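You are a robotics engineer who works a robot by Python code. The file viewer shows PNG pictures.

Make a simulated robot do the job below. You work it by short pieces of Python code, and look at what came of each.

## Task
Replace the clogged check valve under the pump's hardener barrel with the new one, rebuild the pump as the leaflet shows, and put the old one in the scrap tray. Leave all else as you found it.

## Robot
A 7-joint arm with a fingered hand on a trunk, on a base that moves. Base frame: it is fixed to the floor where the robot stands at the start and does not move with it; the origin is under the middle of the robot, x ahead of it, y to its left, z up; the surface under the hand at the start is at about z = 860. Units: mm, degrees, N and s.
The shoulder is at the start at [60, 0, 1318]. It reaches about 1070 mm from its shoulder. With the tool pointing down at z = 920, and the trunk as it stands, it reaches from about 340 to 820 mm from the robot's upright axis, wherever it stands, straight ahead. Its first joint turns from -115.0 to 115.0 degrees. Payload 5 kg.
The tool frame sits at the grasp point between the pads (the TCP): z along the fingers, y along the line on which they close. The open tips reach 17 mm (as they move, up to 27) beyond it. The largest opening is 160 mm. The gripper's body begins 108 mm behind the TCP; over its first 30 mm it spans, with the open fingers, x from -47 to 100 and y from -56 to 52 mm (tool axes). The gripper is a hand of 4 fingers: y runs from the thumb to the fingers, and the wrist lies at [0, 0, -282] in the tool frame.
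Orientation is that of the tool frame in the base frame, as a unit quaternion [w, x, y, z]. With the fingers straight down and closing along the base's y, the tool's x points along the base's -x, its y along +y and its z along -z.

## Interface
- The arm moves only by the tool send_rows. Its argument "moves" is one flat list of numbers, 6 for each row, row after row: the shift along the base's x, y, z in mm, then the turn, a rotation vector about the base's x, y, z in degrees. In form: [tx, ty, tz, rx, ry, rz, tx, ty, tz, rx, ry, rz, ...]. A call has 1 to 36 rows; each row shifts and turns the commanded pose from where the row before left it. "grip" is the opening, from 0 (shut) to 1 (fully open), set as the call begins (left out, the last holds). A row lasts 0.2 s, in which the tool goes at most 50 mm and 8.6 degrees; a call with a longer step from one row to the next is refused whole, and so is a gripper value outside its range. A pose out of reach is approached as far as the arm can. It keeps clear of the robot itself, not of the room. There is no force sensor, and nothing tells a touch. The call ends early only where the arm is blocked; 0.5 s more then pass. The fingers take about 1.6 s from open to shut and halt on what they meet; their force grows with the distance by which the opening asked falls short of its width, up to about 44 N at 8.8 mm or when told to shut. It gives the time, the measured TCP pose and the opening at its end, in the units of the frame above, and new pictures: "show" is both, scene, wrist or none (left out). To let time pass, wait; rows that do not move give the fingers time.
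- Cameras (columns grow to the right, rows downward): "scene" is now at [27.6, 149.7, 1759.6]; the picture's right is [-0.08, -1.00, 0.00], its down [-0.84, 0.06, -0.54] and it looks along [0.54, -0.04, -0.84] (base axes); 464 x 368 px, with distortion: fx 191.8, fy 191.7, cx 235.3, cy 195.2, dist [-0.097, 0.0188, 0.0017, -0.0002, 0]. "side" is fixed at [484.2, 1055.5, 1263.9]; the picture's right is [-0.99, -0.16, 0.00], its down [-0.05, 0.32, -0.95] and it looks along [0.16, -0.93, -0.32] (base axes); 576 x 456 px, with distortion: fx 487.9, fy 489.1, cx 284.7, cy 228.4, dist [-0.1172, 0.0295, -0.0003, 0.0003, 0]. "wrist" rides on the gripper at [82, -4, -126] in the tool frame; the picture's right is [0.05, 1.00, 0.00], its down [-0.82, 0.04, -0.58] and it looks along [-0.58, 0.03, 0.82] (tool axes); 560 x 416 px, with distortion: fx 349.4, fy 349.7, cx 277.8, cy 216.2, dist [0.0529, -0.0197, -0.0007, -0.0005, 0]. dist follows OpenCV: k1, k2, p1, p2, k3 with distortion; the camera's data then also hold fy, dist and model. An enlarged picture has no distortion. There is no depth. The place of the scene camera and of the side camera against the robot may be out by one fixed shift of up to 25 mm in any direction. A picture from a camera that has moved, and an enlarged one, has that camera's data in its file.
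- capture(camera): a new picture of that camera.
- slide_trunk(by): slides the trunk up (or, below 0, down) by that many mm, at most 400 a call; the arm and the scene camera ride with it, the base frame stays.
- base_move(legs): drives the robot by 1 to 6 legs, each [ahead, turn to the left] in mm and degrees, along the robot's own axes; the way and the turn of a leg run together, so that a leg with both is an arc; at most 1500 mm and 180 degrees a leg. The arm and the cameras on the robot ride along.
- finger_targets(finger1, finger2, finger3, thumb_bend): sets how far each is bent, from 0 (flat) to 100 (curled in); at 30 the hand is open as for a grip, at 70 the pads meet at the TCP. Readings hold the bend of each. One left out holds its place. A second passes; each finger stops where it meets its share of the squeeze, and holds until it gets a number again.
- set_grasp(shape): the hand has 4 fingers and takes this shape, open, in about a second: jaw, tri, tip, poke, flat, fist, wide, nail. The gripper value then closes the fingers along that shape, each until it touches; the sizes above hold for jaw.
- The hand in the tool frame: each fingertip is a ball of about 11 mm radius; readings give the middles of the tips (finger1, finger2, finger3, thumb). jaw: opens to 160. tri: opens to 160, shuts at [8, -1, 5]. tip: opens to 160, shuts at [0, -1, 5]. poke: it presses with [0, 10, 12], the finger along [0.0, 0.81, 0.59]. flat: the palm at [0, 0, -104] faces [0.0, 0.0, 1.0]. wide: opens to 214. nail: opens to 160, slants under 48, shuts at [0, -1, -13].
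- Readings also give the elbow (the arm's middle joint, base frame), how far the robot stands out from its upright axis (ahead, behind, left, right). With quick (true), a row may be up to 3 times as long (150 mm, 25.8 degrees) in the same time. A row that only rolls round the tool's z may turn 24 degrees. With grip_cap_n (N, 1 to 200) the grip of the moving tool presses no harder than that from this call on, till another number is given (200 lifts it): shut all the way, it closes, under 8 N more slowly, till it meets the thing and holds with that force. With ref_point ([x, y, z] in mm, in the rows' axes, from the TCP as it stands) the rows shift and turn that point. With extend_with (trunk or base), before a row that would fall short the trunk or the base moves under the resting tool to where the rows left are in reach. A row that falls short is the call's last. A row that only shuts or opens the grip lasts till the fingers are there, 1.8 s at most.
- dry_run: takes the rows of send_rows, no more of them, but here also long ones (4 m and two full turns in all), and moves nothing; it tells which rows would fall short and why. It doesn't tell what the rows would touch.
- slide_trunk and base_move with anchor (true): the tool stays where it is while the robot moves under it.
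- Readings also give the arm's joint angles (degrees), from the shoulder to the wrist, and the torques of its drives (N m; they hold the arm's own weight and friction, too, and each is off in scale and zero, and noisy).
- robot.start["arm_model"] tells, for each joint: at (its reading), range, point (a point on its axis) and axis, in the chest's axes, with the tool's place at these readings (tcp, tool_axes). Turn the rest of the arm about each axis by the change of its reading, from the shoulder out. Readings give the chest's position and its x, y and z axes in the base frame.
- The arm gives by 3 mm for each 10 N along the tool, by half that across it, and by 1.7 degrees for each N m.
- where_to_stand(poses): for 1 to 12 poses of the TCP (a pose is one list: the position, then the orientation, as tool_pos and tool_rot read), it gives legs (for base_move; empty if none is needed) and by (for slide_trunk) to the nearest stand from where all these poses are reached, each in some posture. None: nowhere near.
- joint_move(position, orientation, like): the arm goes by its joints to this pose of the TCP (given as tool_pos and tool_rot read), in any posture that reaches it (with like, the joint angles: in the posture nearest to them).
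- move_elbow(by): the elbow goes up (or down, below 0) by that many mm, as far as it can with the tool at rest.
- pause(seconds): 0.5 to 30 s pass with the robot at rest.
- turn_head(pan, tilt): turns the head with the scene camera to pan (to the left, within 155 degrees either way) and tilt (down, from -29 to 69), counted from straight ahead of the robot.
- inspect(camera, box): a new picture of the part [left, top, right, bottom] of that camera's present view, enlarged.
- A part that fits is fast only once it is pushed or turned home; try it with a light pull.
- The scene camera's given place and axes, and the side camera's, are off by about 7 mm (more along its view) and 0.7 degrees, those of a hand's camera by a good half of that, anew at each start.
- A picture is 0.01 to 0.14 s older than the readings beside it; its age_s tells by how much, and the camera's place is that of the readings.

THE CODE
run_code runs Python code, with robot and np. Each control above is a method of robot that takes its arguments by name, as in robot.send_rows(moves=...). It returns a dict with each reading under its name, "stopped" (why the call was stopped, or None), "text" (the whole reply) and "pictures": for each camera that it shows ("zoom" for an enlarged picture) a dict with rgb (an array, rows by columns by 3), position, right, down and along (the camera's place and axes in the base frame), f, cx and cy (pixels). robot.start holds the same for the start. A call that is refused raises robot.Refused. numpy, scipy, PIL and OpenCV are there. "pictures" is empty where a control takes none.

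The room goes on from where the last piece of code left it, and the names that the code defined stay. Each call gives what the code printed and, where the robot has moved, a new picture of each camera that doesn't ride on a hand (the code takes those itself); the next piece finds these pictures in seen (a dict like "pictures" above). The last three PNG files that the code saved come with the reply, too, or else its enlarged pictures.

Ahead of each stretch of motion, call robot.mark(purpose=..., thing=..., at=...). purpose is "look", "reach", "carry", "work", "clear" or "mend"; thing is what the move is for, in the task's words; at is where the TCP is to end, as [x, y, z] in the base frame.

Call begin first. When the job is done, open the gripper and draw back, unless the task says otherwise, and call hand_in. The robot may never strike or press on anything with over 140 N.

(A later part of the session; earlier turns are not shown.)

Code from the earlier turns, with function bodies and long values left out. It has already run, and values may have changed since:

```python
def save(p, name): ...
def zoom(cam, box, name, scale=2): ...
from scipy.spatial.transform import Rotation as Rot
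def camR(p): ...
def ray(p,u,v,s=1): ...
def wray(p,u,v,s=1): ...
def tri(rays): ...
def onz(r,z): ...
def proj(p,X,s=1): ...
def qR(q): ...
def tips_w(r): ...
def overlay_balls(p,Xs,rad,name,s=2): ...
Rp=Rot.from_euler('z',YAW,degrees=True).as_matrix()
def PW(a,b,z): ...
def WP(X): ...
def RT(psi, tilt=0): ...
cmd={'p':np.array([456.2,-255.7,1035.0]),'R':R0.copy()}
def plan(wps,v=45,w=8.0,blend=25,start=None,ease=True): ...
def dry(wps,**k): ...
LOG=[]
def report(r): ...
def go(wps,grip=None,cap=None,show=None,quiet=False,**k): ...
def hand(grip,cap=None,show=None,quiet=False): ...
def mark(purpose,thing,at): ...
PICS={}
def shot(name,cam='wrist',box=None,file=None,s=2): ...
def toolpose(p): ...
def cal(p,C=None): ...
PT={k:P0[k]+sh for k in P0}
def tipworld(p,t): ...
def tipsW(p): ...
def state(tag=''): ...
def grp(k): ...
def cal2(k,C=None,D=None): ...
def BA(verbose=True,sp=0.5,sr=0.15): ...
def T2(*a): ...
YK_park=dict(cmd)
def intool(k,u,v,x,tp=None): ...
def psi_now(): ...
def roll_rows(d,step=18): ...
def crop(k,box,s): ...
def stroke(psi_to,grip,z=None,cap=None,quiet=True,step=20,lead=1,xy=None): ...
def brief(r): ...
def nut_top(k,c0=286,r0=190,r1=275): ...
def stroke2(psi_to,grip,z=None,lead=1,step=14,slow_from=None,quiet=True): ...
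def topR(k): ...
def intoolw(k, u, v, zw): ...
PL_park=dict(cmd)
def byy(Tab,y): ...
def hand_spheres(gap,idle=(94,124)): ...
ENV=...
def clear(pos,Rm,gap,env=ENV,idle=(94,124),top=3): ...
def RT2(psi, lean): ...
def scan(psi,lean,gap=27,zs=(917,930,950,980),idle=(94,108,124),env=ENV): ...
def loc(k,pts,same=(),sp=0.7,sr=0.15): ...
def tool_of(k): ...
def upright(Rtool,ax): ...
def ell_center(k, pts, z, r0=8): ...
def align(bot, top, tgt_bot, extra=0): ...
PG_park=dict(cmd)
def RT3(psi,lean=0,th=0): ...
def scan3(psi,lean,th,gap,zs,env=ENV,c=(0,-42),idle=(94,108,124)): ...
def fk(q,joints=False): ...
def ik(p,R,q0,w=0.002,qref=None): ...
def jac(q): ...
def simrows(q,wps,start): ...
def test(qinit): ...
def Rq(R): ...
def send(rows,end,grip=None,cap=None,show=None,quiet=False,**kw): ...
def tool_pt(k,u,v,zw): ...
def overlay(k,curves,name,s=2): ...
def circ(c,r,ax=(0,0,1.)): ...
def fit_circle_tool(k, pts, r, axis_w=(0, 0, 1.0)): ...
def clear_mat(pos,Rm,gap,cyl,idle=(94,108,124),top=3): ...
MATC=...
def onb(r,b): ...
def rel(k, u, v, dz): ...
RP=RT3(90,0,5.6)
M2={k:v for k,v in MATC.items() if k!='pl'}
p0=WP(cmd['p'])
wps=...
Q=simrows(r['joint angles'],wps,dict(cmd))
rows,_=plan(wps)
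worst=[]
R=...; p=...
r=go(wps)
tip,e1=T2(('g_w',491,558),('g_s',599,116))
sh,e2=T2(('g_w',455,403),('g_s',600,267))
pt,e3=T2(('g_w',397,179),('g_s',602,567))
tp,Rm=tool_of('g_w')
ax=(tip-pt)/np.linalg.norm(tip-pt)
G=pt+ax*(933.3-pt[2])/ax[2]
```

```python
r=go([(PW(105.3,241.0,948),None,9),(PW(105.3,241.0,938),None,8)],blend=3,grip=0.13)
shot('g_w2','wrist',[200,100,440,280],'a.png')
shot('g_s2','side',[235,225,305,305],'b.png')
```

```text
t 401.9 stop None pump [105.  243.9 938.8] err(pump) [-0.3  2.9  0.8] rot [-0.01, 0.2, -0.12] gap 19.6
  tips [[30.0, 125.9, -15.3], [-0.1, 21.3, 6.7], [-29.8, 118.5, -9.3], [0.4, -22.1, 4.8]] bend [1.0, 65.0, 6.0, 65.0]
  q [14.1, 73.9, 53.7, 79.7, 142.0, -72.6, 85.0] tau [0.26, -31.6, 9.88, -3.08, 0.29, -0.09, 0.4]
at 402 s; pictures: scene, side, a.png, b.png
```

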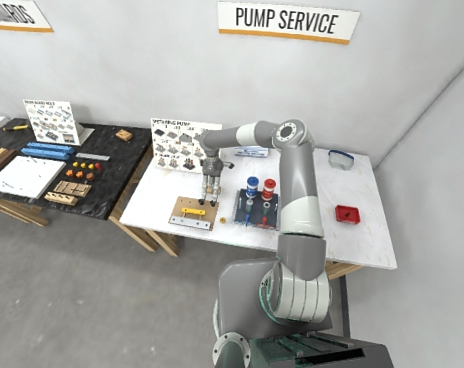

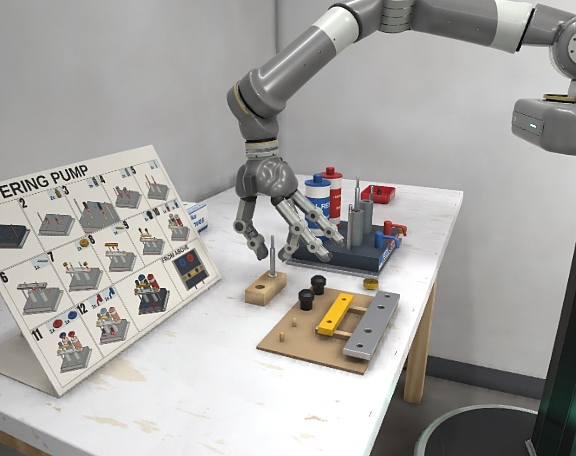

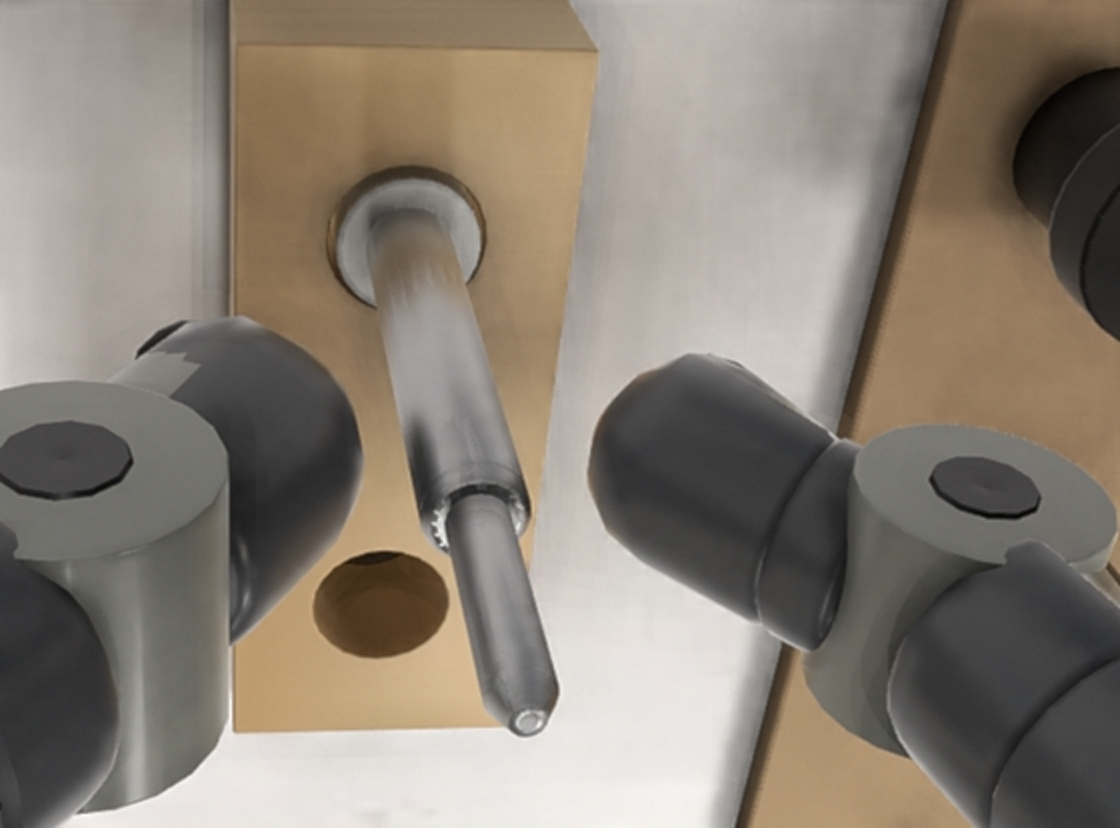

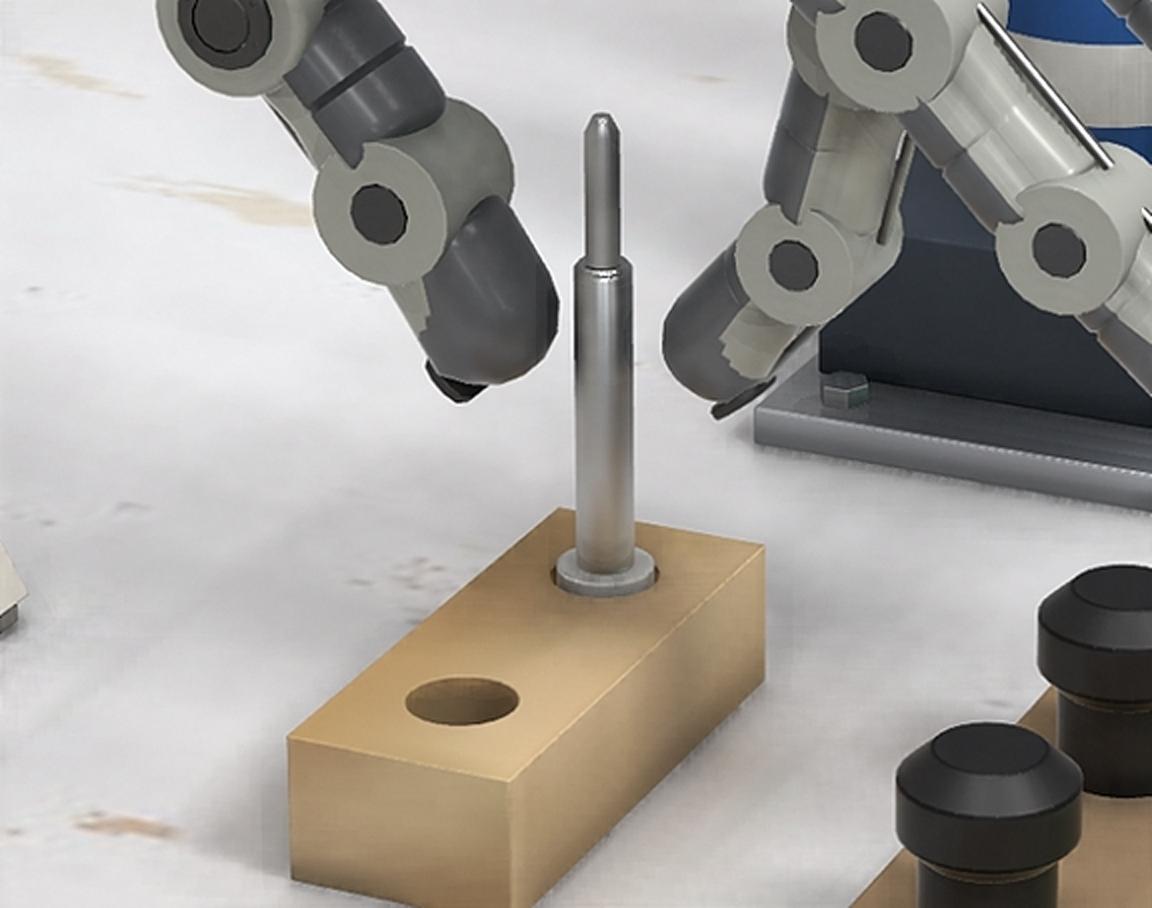

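```python
loc('g_w2',[('holeL',381,604),('holeR',407,238)])
tip,e1=T2(('g_w2',529,721),('g_s2',602,116)); sh,e2=T2(('g_w2',477,520),('g_s2',603,267))
tp,Rm=tool_of('g_w2'); print(WP(tip),e1,WP(sh),e2,'tcp',WP(tp),'shoulder in tool',Rm.T@(sh-tp),'axis at pinch',Rm.T@(sh-[0,0,8]-tp))
xoff=(Rm.T@(sh-[0,0,8]-tp))[0]
if abs(xoff)>1.3:
    r=go([(cmd['p']+Rm@np.array([xoff,0,0]),None,3)],quiet=True)
r=hand(0,25)
G_g2=dict(cmd)
shot('g_w3','wrist',[200,100,440,280],'a.png')
shot('g_s3','side',[235,225,305,305],'b.png')
```

```text
loc g_w2 [-0.55, 0.63, 0.06] [-0.01, 0.02, -0.02] res [-0.07, -0.17, 0.13, 0.23]
[105.2 241.9 968.5] [0.2, 0.2] [105.1 242.2 941.9] [0.3, 0.3] tcp [105.7 242.6 937.6] shoulder in tool [ 0.5  1.  -4.2] axis at pinch [0.5 0.2 3.8]
t 403.7 stop None pump [105.2 243.7 938.8] err(pump) [-0.1  2.7  0.8] rot [0.08, 0.13, -0.13] gap 6.8
  tips [[30.5, 110.8, -3.9], [0.0, 13.9, 4.9], [-29.8, 111.7, -3.8], [-0.3, -14.6, 3.2]] bend [13.0, 69.0, 12.0, 69.0]
  q [14.1, 73.9, 53.7, 79.8, 142.0, -72.5, 85.0] tau [-0.69, -30.93, 9.74, -3.45, 0.31, -0.22, 0.36]
at 404 s; pictures: scene, side, a.png, b.png
```

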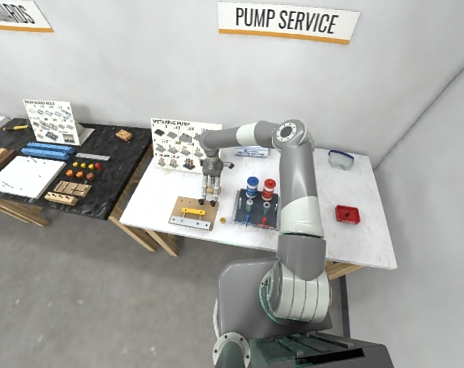

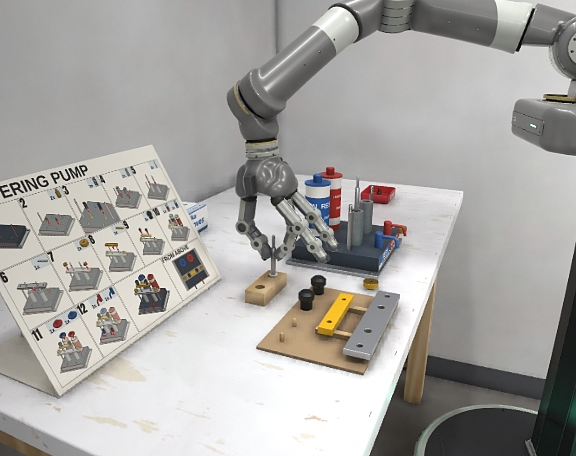

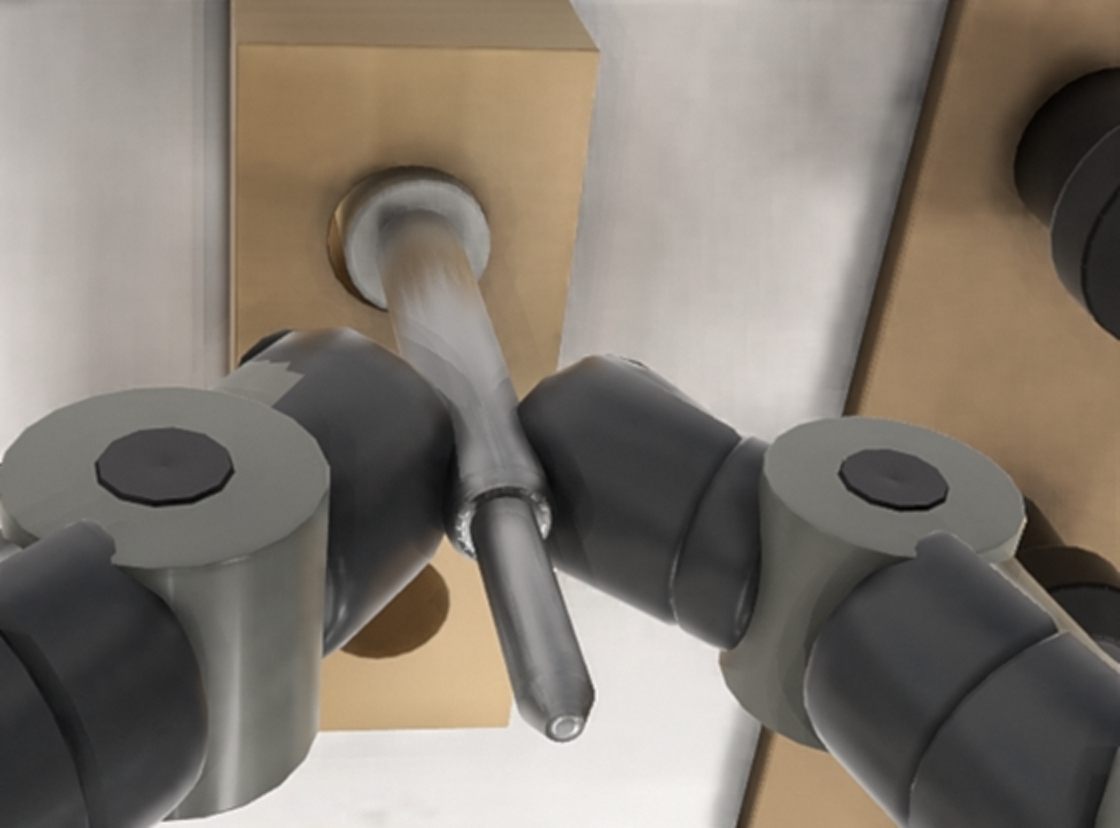

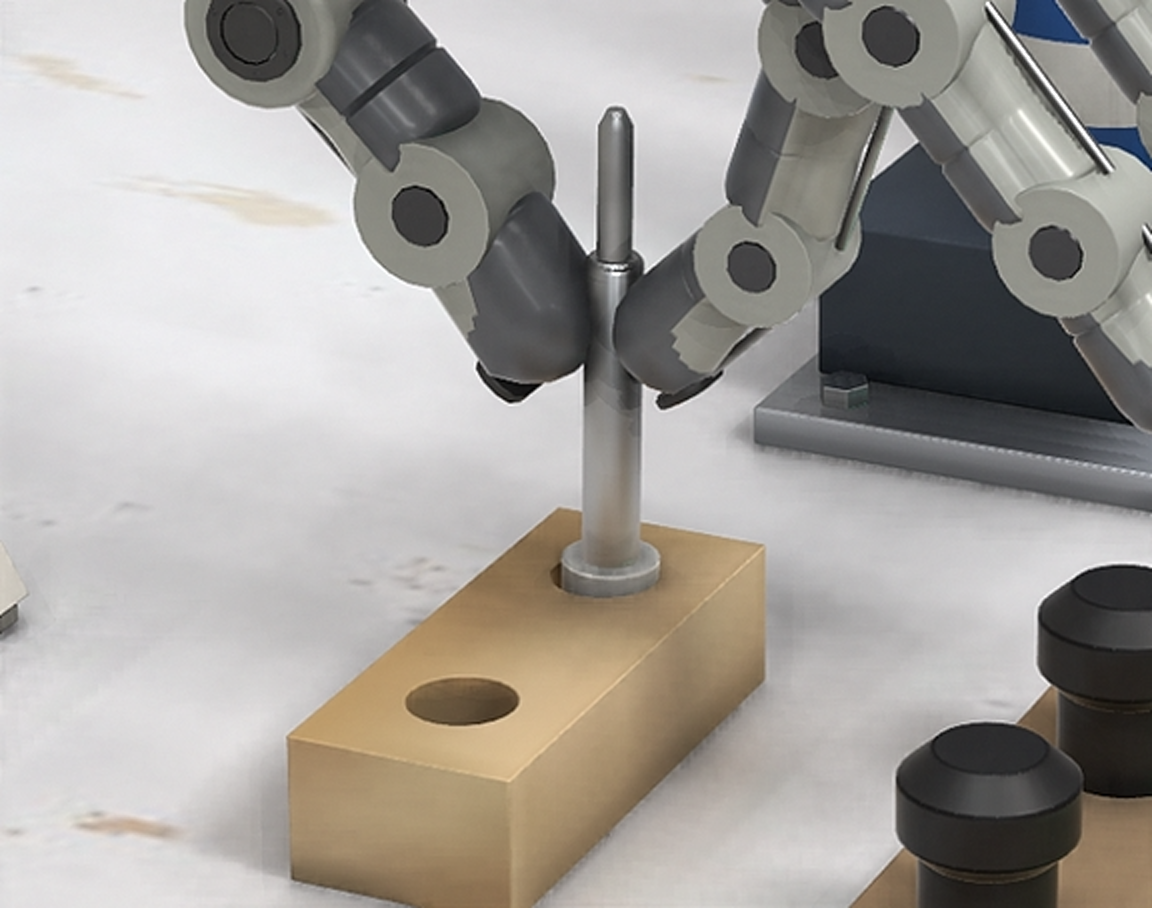

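```python
tp,Rm=tool_of('g_w2'); gb_t=Rm.T@(PW(104.3,242.4,865.3)-tp); print(gb_t)
RP2=RT3(90,0,6.3)
tg=WP(PW(0.4,-42.0,981)-RP2@gb_t); print(tg)
p0=WP(cmd['p'])
wps=[(PW(p0[0]+0.7,p0[1],970),None,10),(PW(p0[0],p0[1]-2,1030),None,32),(PW(-42,150,1095),RP2,40),(PW(-52,5,1095),RP2,40),(PW(tg[0]-2,tg[1]-1,1088),RP2,30),(PW(tg[0],tg[1]-1,tg[2]),RP2,16)]
Q=simrows(r['joint angles'],wps,dict(cmd)); print(len(Q),Q.min(0).round(),Q.max(0).round())
rows,_=plan(wps); p,R=cmd['p'].copy(),cmd['R'].copy(); worst=[]
E2={**ENV,'barR':(0,-42,16,900,968)}
for r_ in rows:
    p=p+r_[:3]; R=Rot.from_rotvec(np.radians(r_[3:])).as_matrix()@R
    bb=WP(p+R@gb_t); cb=min((np.hypot(bb[0]-a,bb[1]-b)-rr_-8.2 if bb[2]<z1+10 else 99,k) for k,(a,b,rr_,z0,z1) in E2.items())
    worst.append((clear(WP(p),R,8,E2,idle=(94,),top=1)[0],round(cb[0]),cb[1]))
print(sorted(worst)[:3],sorted(worst,key=lambda w:w[1])[:3]); assert sorted(worst)[0][0][0]>7 and min(w[1] for w in worst)>10
mark('carry','hardener plunger',PW(tg[0],tg[1],1021))
r=go(wps)
shot('g_w4','wrist',[200,100,440,280],'a.png')
shot('g_s4','side',[335,150,405,210],'b.png')
shot('g_wf4','wrist',None,'c.png')
```

```text
[ 0.  -5.9 72.1]
[   2.5  -42.  1053.3]
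18 [ 15.  44.  54.  80. 142. -78.  72.] [ 64.  73.  75. 128. 151. -66.  91.]
[((34.8, 'lidR', 'th'), 33, 'tieR'), ((37.5, 'pinL', 'th'), 38, 'rodL'), ((38.8, 'lidR', 'th'), 33, 'tieR')] [((49.3, 'lidR', 'th'), 33, 'tieR'), ((38.8, 'lidR', 'th'), 33, 'tieR'), ((34.8, 'lidR', 'th'), 33, 'tieR')]
t 407.8 stop None pump [   1.8  -42.4 1052. ] err(pump) [-0.6  0.6 -1.3] rot [-0.15, -0.11, -0.11] gap 6.8
  tips [[30.1, 94.8, 5.3], [0.0, 13.9, 4.9], [-30.1, 94.4, 3.4], [-0.3, -14.6, 3.2]] bend [27.0, 69.0, 28.0, 69.0]
  q [61.8, 50.8, 67.4, 122.5, 142.2, -67.3, 73.0] tau [0.62, -19.67, 8.77, -3.43, 0.17, -0.15, 0.47]
at 408 s; pictures: scene, side, a.png, b.png, c.png
```

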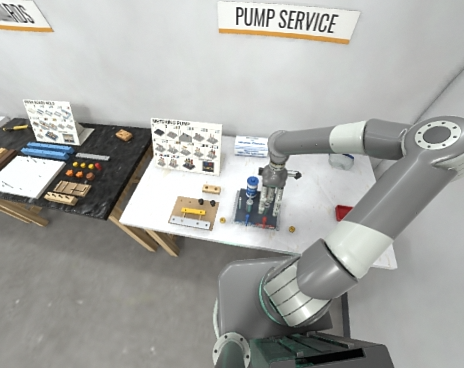

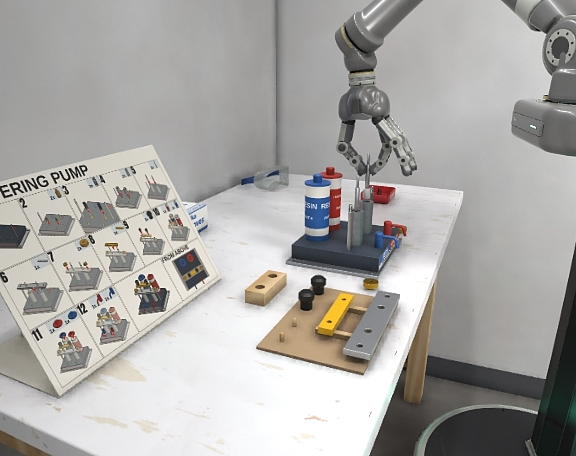

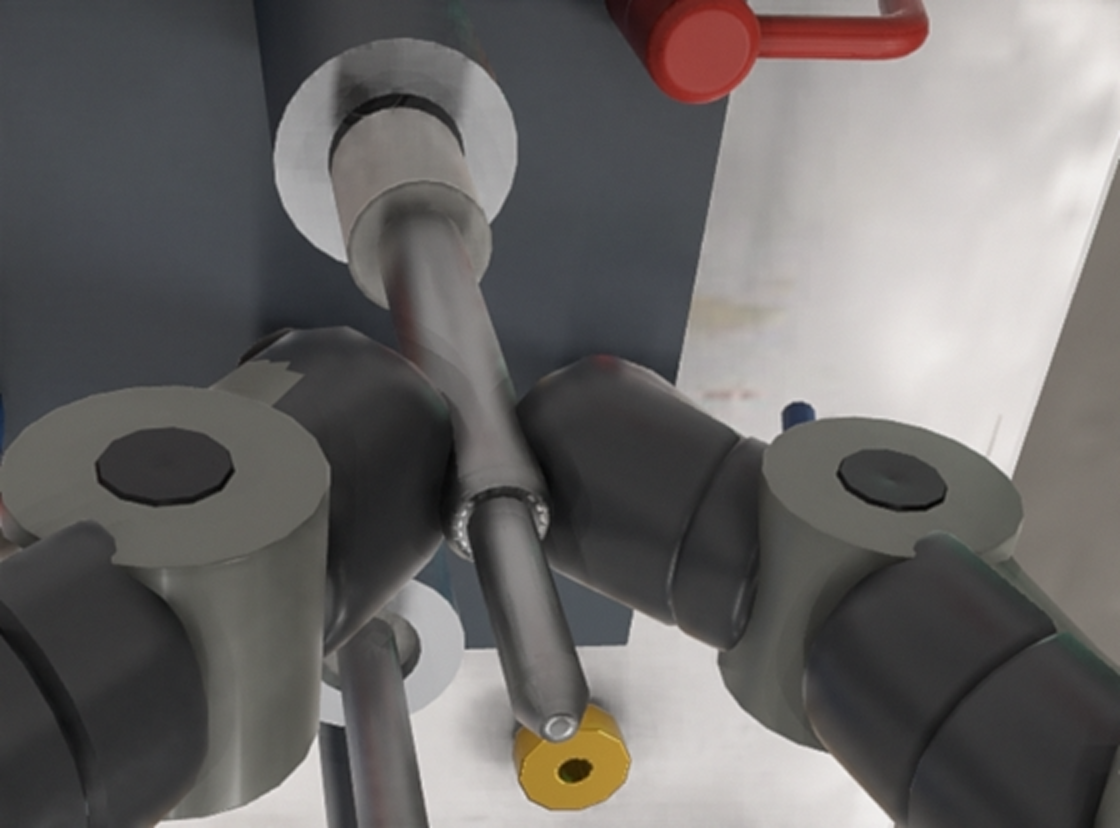

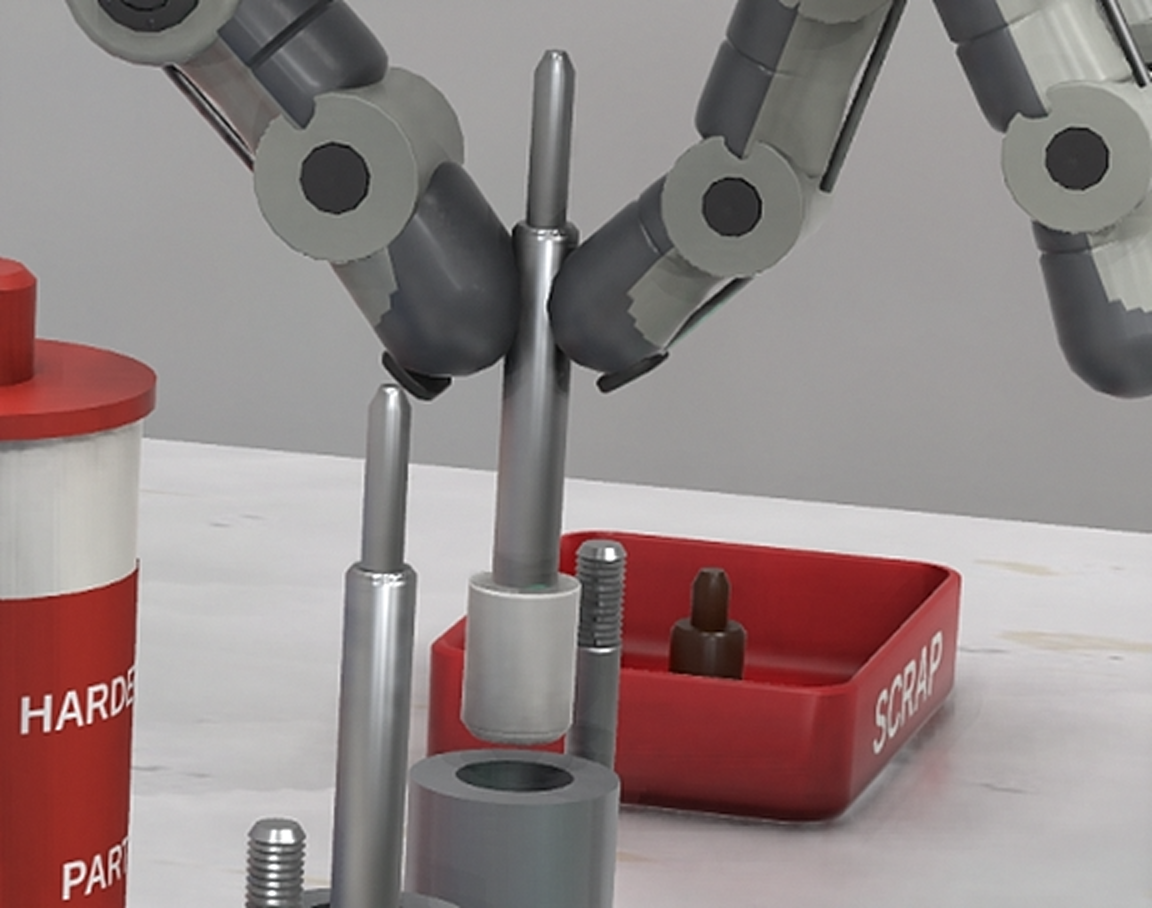

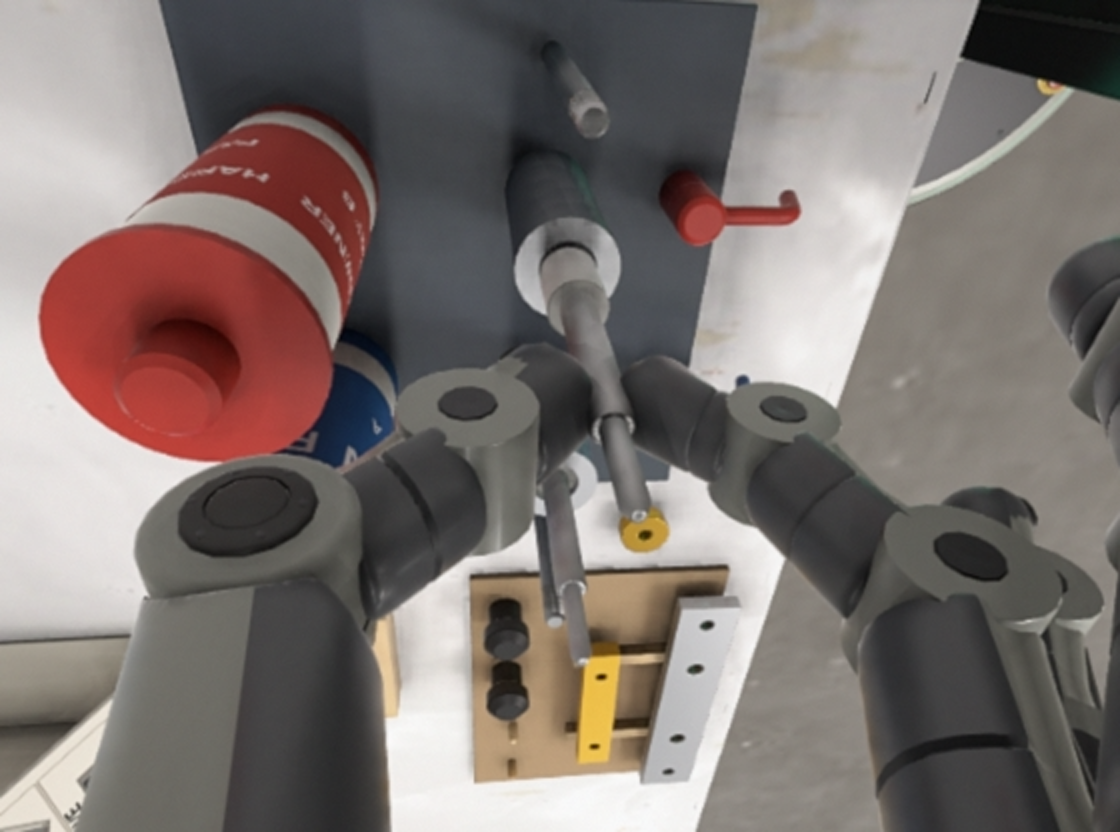

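```python
loc('g_wf4',[('nutR',593,122),('nutL',555,622),('spR',706,48,'g_w4'),('lidR',168,400)],same=['g_w4'])
cb,rb=ell_center('g_w4',[(273,160),(290,95),(335,53),(396,38),(455,50),(500,88),(518,145),(505,205),(300,228)],974.4,16); print('barrel top',WP(cb),rb,proj(cal2('g_s4'),cb,2))
cb2,rb2=ell_center('g_w4',[(329,160),(340,123),(366,100),(398,93),(432,99),(456,120),(464,148)],974.4,8.6); print('bore',WP(cb2),rb2)
Xb,e=T2(('g_w4',396,156),('g_s4',514,775)); print('bore T',WP(Xb),e)
tip,e1=T2(('g_w4',560,726),('g_s4',556,52)); sh,e2=T2(('g_w4',499,522),('g_s4',546,230)); pt,e3=T2(('g_w4',420,246),('g_s4',524,582))
print(WP(tip),e1,WP(sh),e2,WP(pt),e3)
ax=(tip-pt)/np.linalg.norm(tip-pt); print('tilt',np.degrees(Rp.T@ax))
bot=tip-ax*103.5; print('bottom',WP(bot),proj(cal2('g_s4'),bot,2))
for z in (981.5,982.5,983.5):
    c,rr=ell_center('g_w4',[(332,172),(342,138),(368,114),(398,107),(430,113),(455,134),(465,160)],z,8.15); print(z,WP(c),round(rr,2),proj(cal2('g_s4'),c,2))
print(WP(tool_of('g_w4')[0]),WP(cmd['p']))
```

```text
loc g_wf4 [1.78, 0.52, 0.23] [0.07, -0.01, -0.11] res [0.0, -0.2, 0.07, -0.29, -0.01, 0.51, -0.28, 0.05]
barrel top [  0.3 -41.4 974.4] 16.01517709263679 [[514.9 775.6]]
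bore [  0.2 -41.4 974.4] 8.88043303710494
bore T [  0.4 -41.7 974.4] [0.1, 0.1]
[   0.7  -43.3 1084.7] [0.0, 0.0] [   0.7  -43.  1058.2] [0.1, 0.1] [   1.   -43.3 1004.2] [0.0, 0.0]
tilt [-0.2  0.  57.3]
bottom [  1.1 -43.4 981.2] [[515.2 728.6]]
981.5 [  0.9 -42.7 981.5] 8.44 [[515.7 728.1]]
982.5 [  1.  -43.1 982.5] 8.4 [[515.9 721. ]]
983.5 [  1.2 -43.5 983.5] 8.35 [[516.1 713.8]]
[   2.8  -41.9 1052.6] [   2.5  -43.  1053.3]
at 408 s; pictures: none, as the robot has not moved
```

```python
p0=WP(cmd['p'])
r=go([(PW(p0[0]-0.6,p0[1]+1.6,p0[2]-2.5),None,2.5),(PW(p0[0]-0.6,p0[1]+1.5,p0[2]-12.5),None,3)],blend=1.2)
shot('g_w5','wrist',[200,100,440,280],'a.png')
shot('g_s5','side',[335,150,405,210],'b.png')
```

```text
t 409.4 stop None pump [   1.4  -40.7 1040.3] err(pump) [-0.5  0.8 -0.5] rot [0.01, -0.09, -0.12] gap 6.8
  tips [[30.1, 94.8, 5.3], [0.0, 13.9, 4.9], [-30.1, 94.4, 3.4], [-0.3, -14.6, 3.2]] bend [27.0, 69.0, 28.0, 69.0]
  q [60.4, 51.8, 65.8, 122.5, 140.3, -65.9, 73.7] tau [-0.79, -19.41, 8.3, -3.79, 0.35, -0.3, 0.4]
at 409 s; pictures: scene, side, a.png, b.png
```

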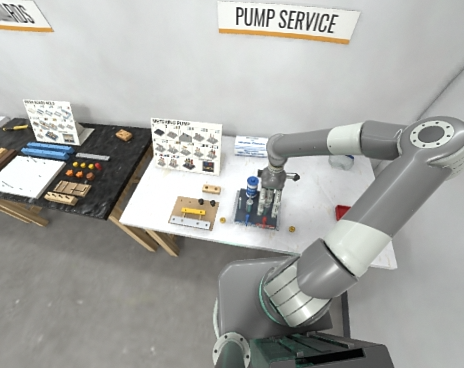

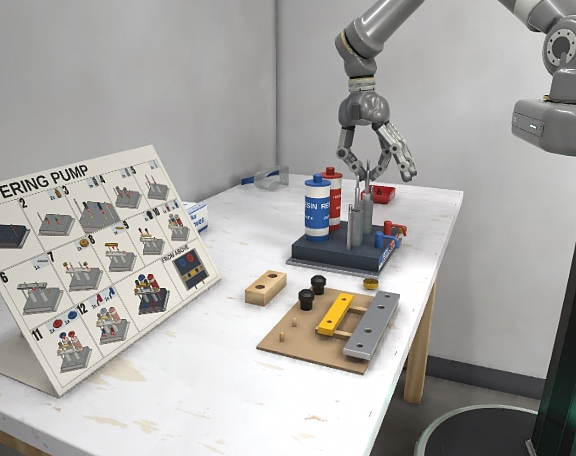

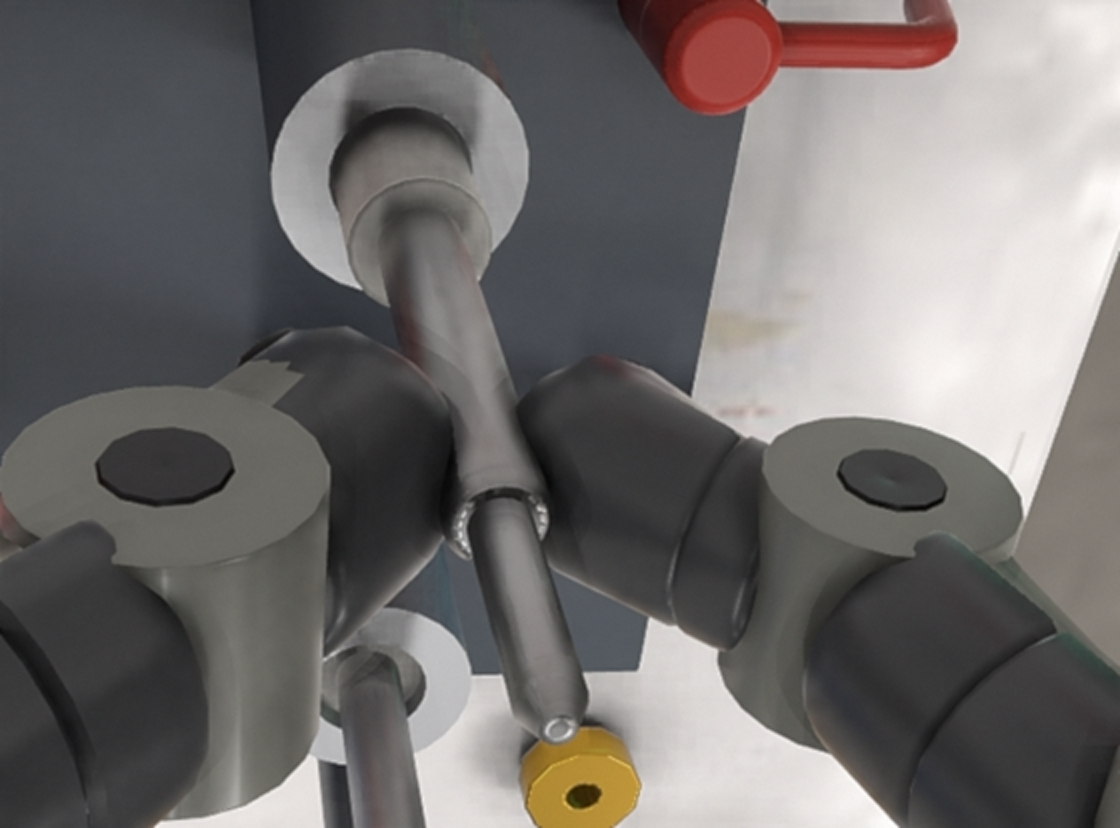

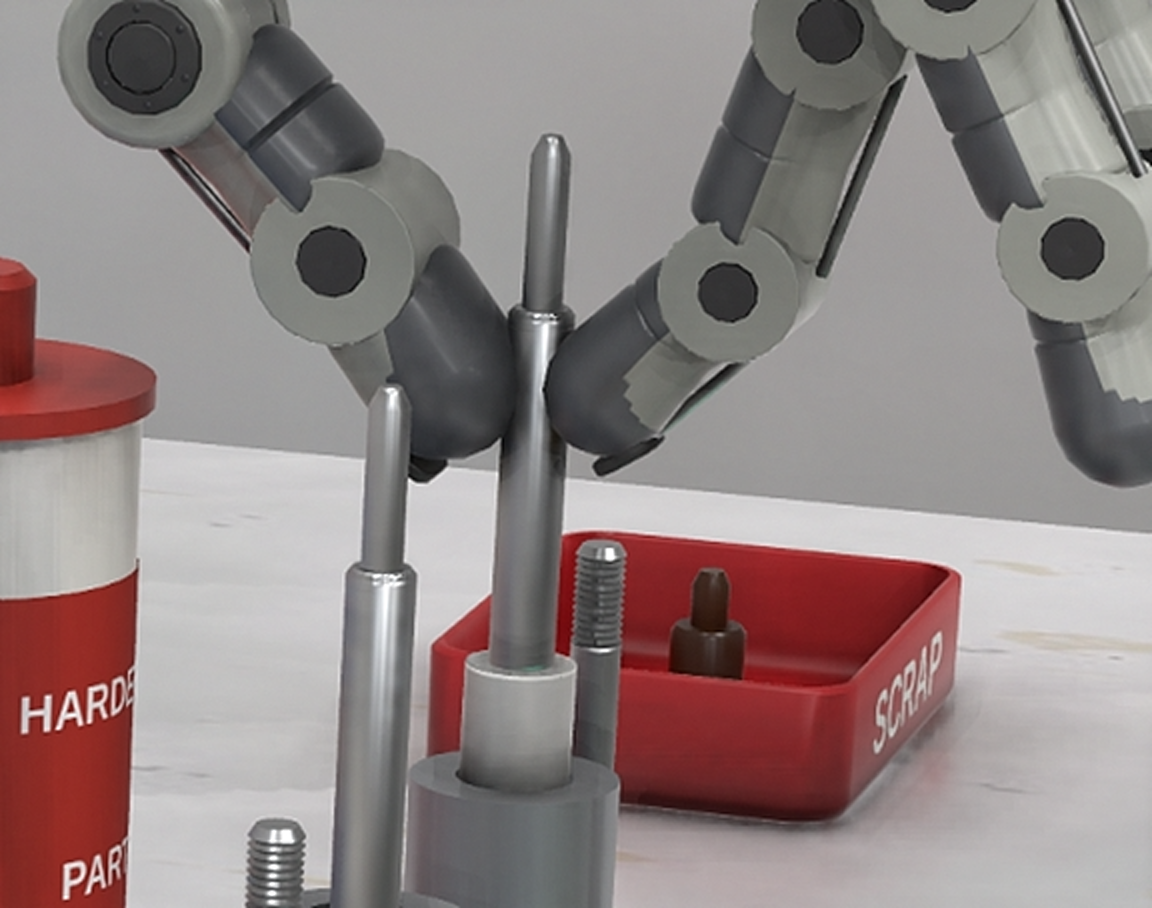

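```python
p0=WP(cmd['p'])
print(onb(wray(cal2('g_s5'),551,136,2),-41.8))
r=go([(PW(p0[0],p0[1],p0[2]-16),None,6),(PW(p0[0],p0[1],p0[2]-21),None,3)],blend=1.2)
shot('g_w6','wrist',[200,100,440,280],'a.png')
shot('g_s6','side',[335,150,405,210],'b.png')
```

```text
[   0.4  -41.8 1072.5]
t 410.8 stop None pump [   1.8  -39.1 1020.4] err(pump) [-0.1  2.4  0.6] rot [0.01, -0.09, -0.12] gap 6.8
  tips [[30.1, 94.8, 5.3], [0.0, 13.9, 4.9], [-30.1, 94.4, 3.4], [-0.3, -14.6, 3.2]] bend [27.0, 69.0, 28.0, 69.0]
  q [59.1, 54.3, 63.6, 122.3, 136.6, -64.6, 75.0] tau [0.03, -20.39, 8.79, -2.78, 0.4, -0.27, 0.42]
at 411 s; pictures: scene, side, a.png, b.png
```

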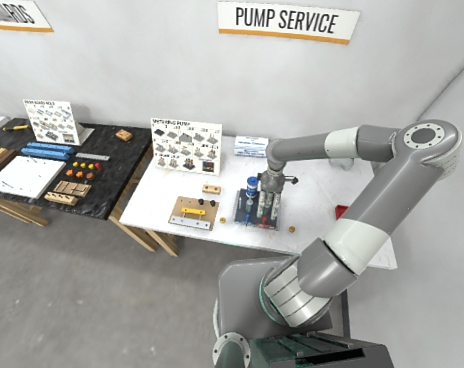

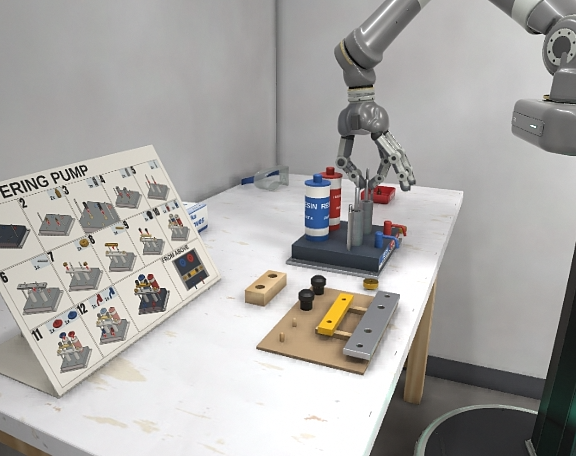

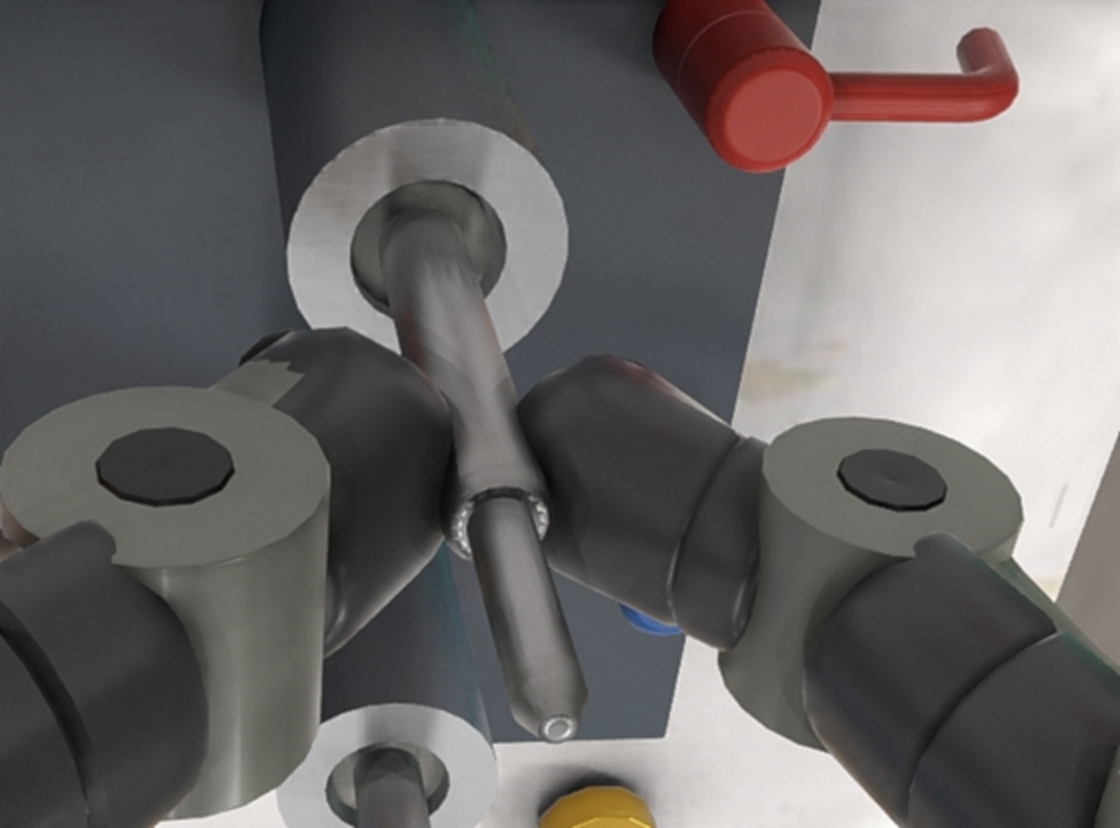

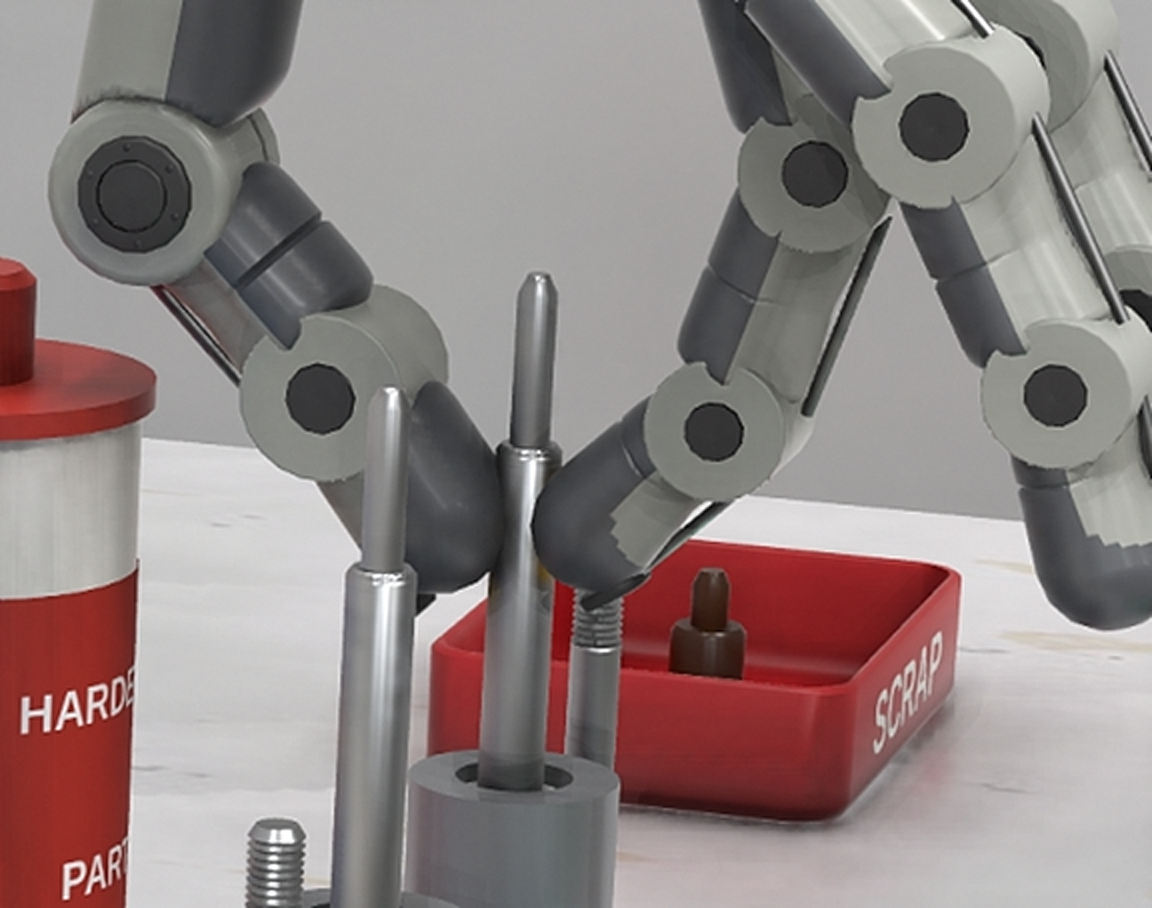

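```python
print(onb(wray(cal2('g_s6'),540,275,2),-41.8))
mark('clear','hardener plunger',cmd['p']+[0,0,70])
r=hand(0.17,quiet=True); brief(r)
shot('g_s7','side',[335,150,405,210],'b.png')
shot('g_w7','wrist',[200,100,440,280],'a.png')
print('PL_park',WP(PL_park['p']),np.round(Rp.T@np.degrees(Rot.from_matrix(PL_park['R']@RT(90).T).as_rotvec()),2))
print('YK_park',WP(YK_park['p']),np.round(Rp.T@np.degrees(Rot.from_matrix(YK_park['R']@RT(90).T).as_rotvec()),2))
for c,r_ in LOG:
    if 235<r_['time']<282: print(r_['time'],np.round(WP(c['p']),1),np.round(WP(r_['tool_pos'])-WP(c['p']),1),np.round(Rp.T@np.degrees(Rot.from_matrix(c['R']@RT(90).T).as_rotvec()),1),r_['finger_gap'],r_['fingertips'],np.round(r_['joint angles']))
print([k for k in PICS if k.startswith('p')])
```

```text
[   0.9  -41.8 1051.6]
t 412.3 pump [   1.9  -39.1 1020.4] dz 0.6 gap 28.5 f2 [-0.8, 23.8, 6.2] th [0.7, -25.6, 3.1] tau7 0.46 q7 75.0
PL_park [-117.  327.  884.] [0. 0. 0.]
YK_park [-54.  327.2 885.2] [0. 0. 0.]
237.6 [   0.1  -87.8 1006.6] [0.9 0.  1.2] [  0.   0. -57.] 37.7 [[30.0, 125.6, -15.3], [-0.3, 29.1, 6.2], [-30.5, 125.5, -14.6], [0.4, -31.6, 4.0]] [ 43.  34.  33. 129. -48.  32. -95.]
240.7 [   0.1  -87.8 1007.2] [ 1.4 -0.8  1.1] [ 0.  0. 30.] 25.9 [[30.3, 95.1, 4.6], [0.5, 21.9, 4.9], [-30.9, 94.1, 4.9], [0.3, -24.7, 3.6]] [  55.   40.   47.  128.  -65.   41. -172.]
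243.5 [   0.1  -87.8 1006.9] [0.1 0.5 1. ] [  0.   0. -57.] 37.7 [[30.4, 123.8, -15.1], [0.4, 28.9, 6.1], [-31.1, 124.6, -15.5], [-0.1, -31.8, 3.9]] [ 43.  33.  33. 128. -47.  32. -95.]
246.6 [   0.1  -87.8 1008.9] [-0.5  0.9 -1.1] [ 0.  0. 30.] 26.4 [[30.3, 93.4, 4.1], [-0.2, 21.9, 4.9], [-29.8, 94.2, 4.1], [-0.1, -24.3, 4.1]] [  55.   40.   47.  129.  -65.   41. -172.]
249.3 [   0.1  -87.8 1007.2] [-0.2  0.7  1.3] [  0.   0. -57.] 36.8 [[29.9, 124.4, -14.7], [-0.1, 28.8, 6.1], [-29.8, 125.0, -14.9], [0.0, -30.9, 4.0]] [ 43.  34.  33. 129. -49.  33. -93.]
252.5 [   0.1  -87.8 1009.2] [-0.9 -0.3  0.3] [ 0.  0. 30.] 25.6 [[29.7, 94.0, 3.4], [0.8, 21.2, 6.3], [-30.3, 94.4, 4.6], [0.3, -25.1, 3.0]] [  56.   40.   48.  128.  -66.   42. -172.]
255.4 [ -60. -190.  879.] [ 0.5 -1.5  0.8] [  0.   0. -10.] 24.9 [[29.7, 94.0, 3.4], [0.8, 21.2, 6.3], [-30.2, 95.1, 4.0], [0.0, -25.3, 4.0]] [  51.   50.   22.  131.  -93.   19. -109.]
256.9 [ -60. -190.  879.] [ 0.6 -1.6  0.8] [  0.   0. -10.] 39.6 [[29.2, 123.2, -12.8], [0.3, 30.0, 6.1], [-30.1, 124.7, -13.3], [0.0, -31.8, 2.9]] [  51.   50.   22.  131.  -93.   19. -109.]
259.6 [   0.    0. 1100.] [-0.2  0.2  1.9] [0. 0. 0.] 39.8 [[29.2, 123.2, -12.8], [0.3, 30.0, 6.1], [-30.0, 121.9, -12.0], [0.0, -31.8, 2.9]] [  53.   31.   60.  126.  -52.   53. -146.]
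263.2 [   0.    0. 1100.] [0.8 0.4 1.6] [0. 0. 0.] 48.2 [[29.0, 35.2, 5.6], [-0.2, 35.1, 6.6], [-29.2, 35.2, 5.4], [0.3, -36.0, 3.8]] [  53.   31.   60.  126.  -52.   52. -146.]
264.7 [  -1.    0. 1005.] [0.1 0.4 1.5] [0. 0. 0.] 45.6 [[29.4, 32.8, 5.8], [0.8, 32.8, 5.9], [-29.7, 33.2, 6.5], [0.3, -36.0, 3.8]] [  42.   40.   46.  127.  -64.   41. -131.]
265.8 [ -2.   -0.3 984.4] [-1.   1.4  1.2] [0. 0. 0.] 45.6 [[29.4, 32.8, 5.8], [0.8, 32.8, 5.9], [-29.7, 33.2, 6.5], [0.3, -36.0, 3.8]] [  39.   42.   43.  126.  -66.   39. -128.]
266.7 [ -2.   -0.3 984.4] [2.  1.  1.3] [0. 0. 0.] 38.6 [[30.2, 27.7, 4.6], [0.7, 28.7, 6.6], [-29.6, 28.3, 4.7], [0.1, -30.5, 3.0]] [  39.   42.   43.  126.  -66.   39. -128.]
267.0 [ -2.   -0.3 984.4] [1.7 1.1 1.4] [0. 0. 0.] 37.7 [[30.9, 27.6, 5.2], [-0.1, 27.6, 6.4], [-30.3, 27.4, 6.0], [0.1, -30.5, 3.0]] [  39.   42.   43.  126.  -66.   39. -128.]
268.7 [  -0.7    0.  1013. ] [ 1.2 -0.2  1.9] [0. 0. 0.] 37.8 [[30.5, 28.1, 5.8], [0.2, 27.8, 6.4], [-30.3, 27.4, 6.0], [0.2, -29.2, 2.9]] [  42.   39.   47.  127.  -62.   42. -133.]
272.9 [-117.  327.  897.] [1.4 1.7 1.5] [0. 0. 0.] 37.5 [[30.5, 28.1, 5.8], [0.2, 27.8, 6.4], [-30.3, 27.4, 6.0], [0.2, -29.2, 2.9]] [-11.  60.  38. 106. -72.  43. -90.]
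274.1 [-117.  327.  884.] [-0.1  0.6  1.6] [0. 0. 0.] 37.5 [[30.5, 28.1, 5.8], [0.2, 27.8, 6.4], [-30.3, 27.4, 6.0], [0.2, -29.2, 2.9]] [-11.  62.  36. 105. -73.  42. -89.]
275.4 [-117.  327.  884.] [-0.1  0.8  1.5] [0. 0. 0.] 45.9 [[30.1, 32.3, 6.2], [0.2, 32.3, 5.7], [-30.1, 32.9, 5.4], [0.0, -35.8, 4.0]] [-11.  62.  36. 105. -73.  42. -89.]
277.8 [ -30.  110. 1110.] [-1.8 -0.4  0.9] [0. 0. 0.] 47.3 [[30.1, 32.3, 6.2], [0.2, 32.3, 5.7], [-30.1, 32.9, 5.4], [0.0, -35.8, 4.0]] [  37.   30.   60.  124.  -52.   54. -133.]
281.2 [  -0.  -42. 1075.] [0.2 0.5 1. ] [0. 0. 0.] 30.8 [[30.1, 123.8, -13.5], [0.2, 20.9, 6.2], [-29.3, 124.0, -14.7], [0.3, -30.5, 4.3]] [  56.   32.   56.  128.  -55.   48. -147.]
['p0', 'p1', 'p1s', 'p2', 'p3', 'p3s', 'p4', 'p4s', 'p5', 'p5s', 'p5t', 'p6s', 'p6', 'p7s', 'pg_s']
at 412 s; pictures: scene, side, b.png, a.png
```

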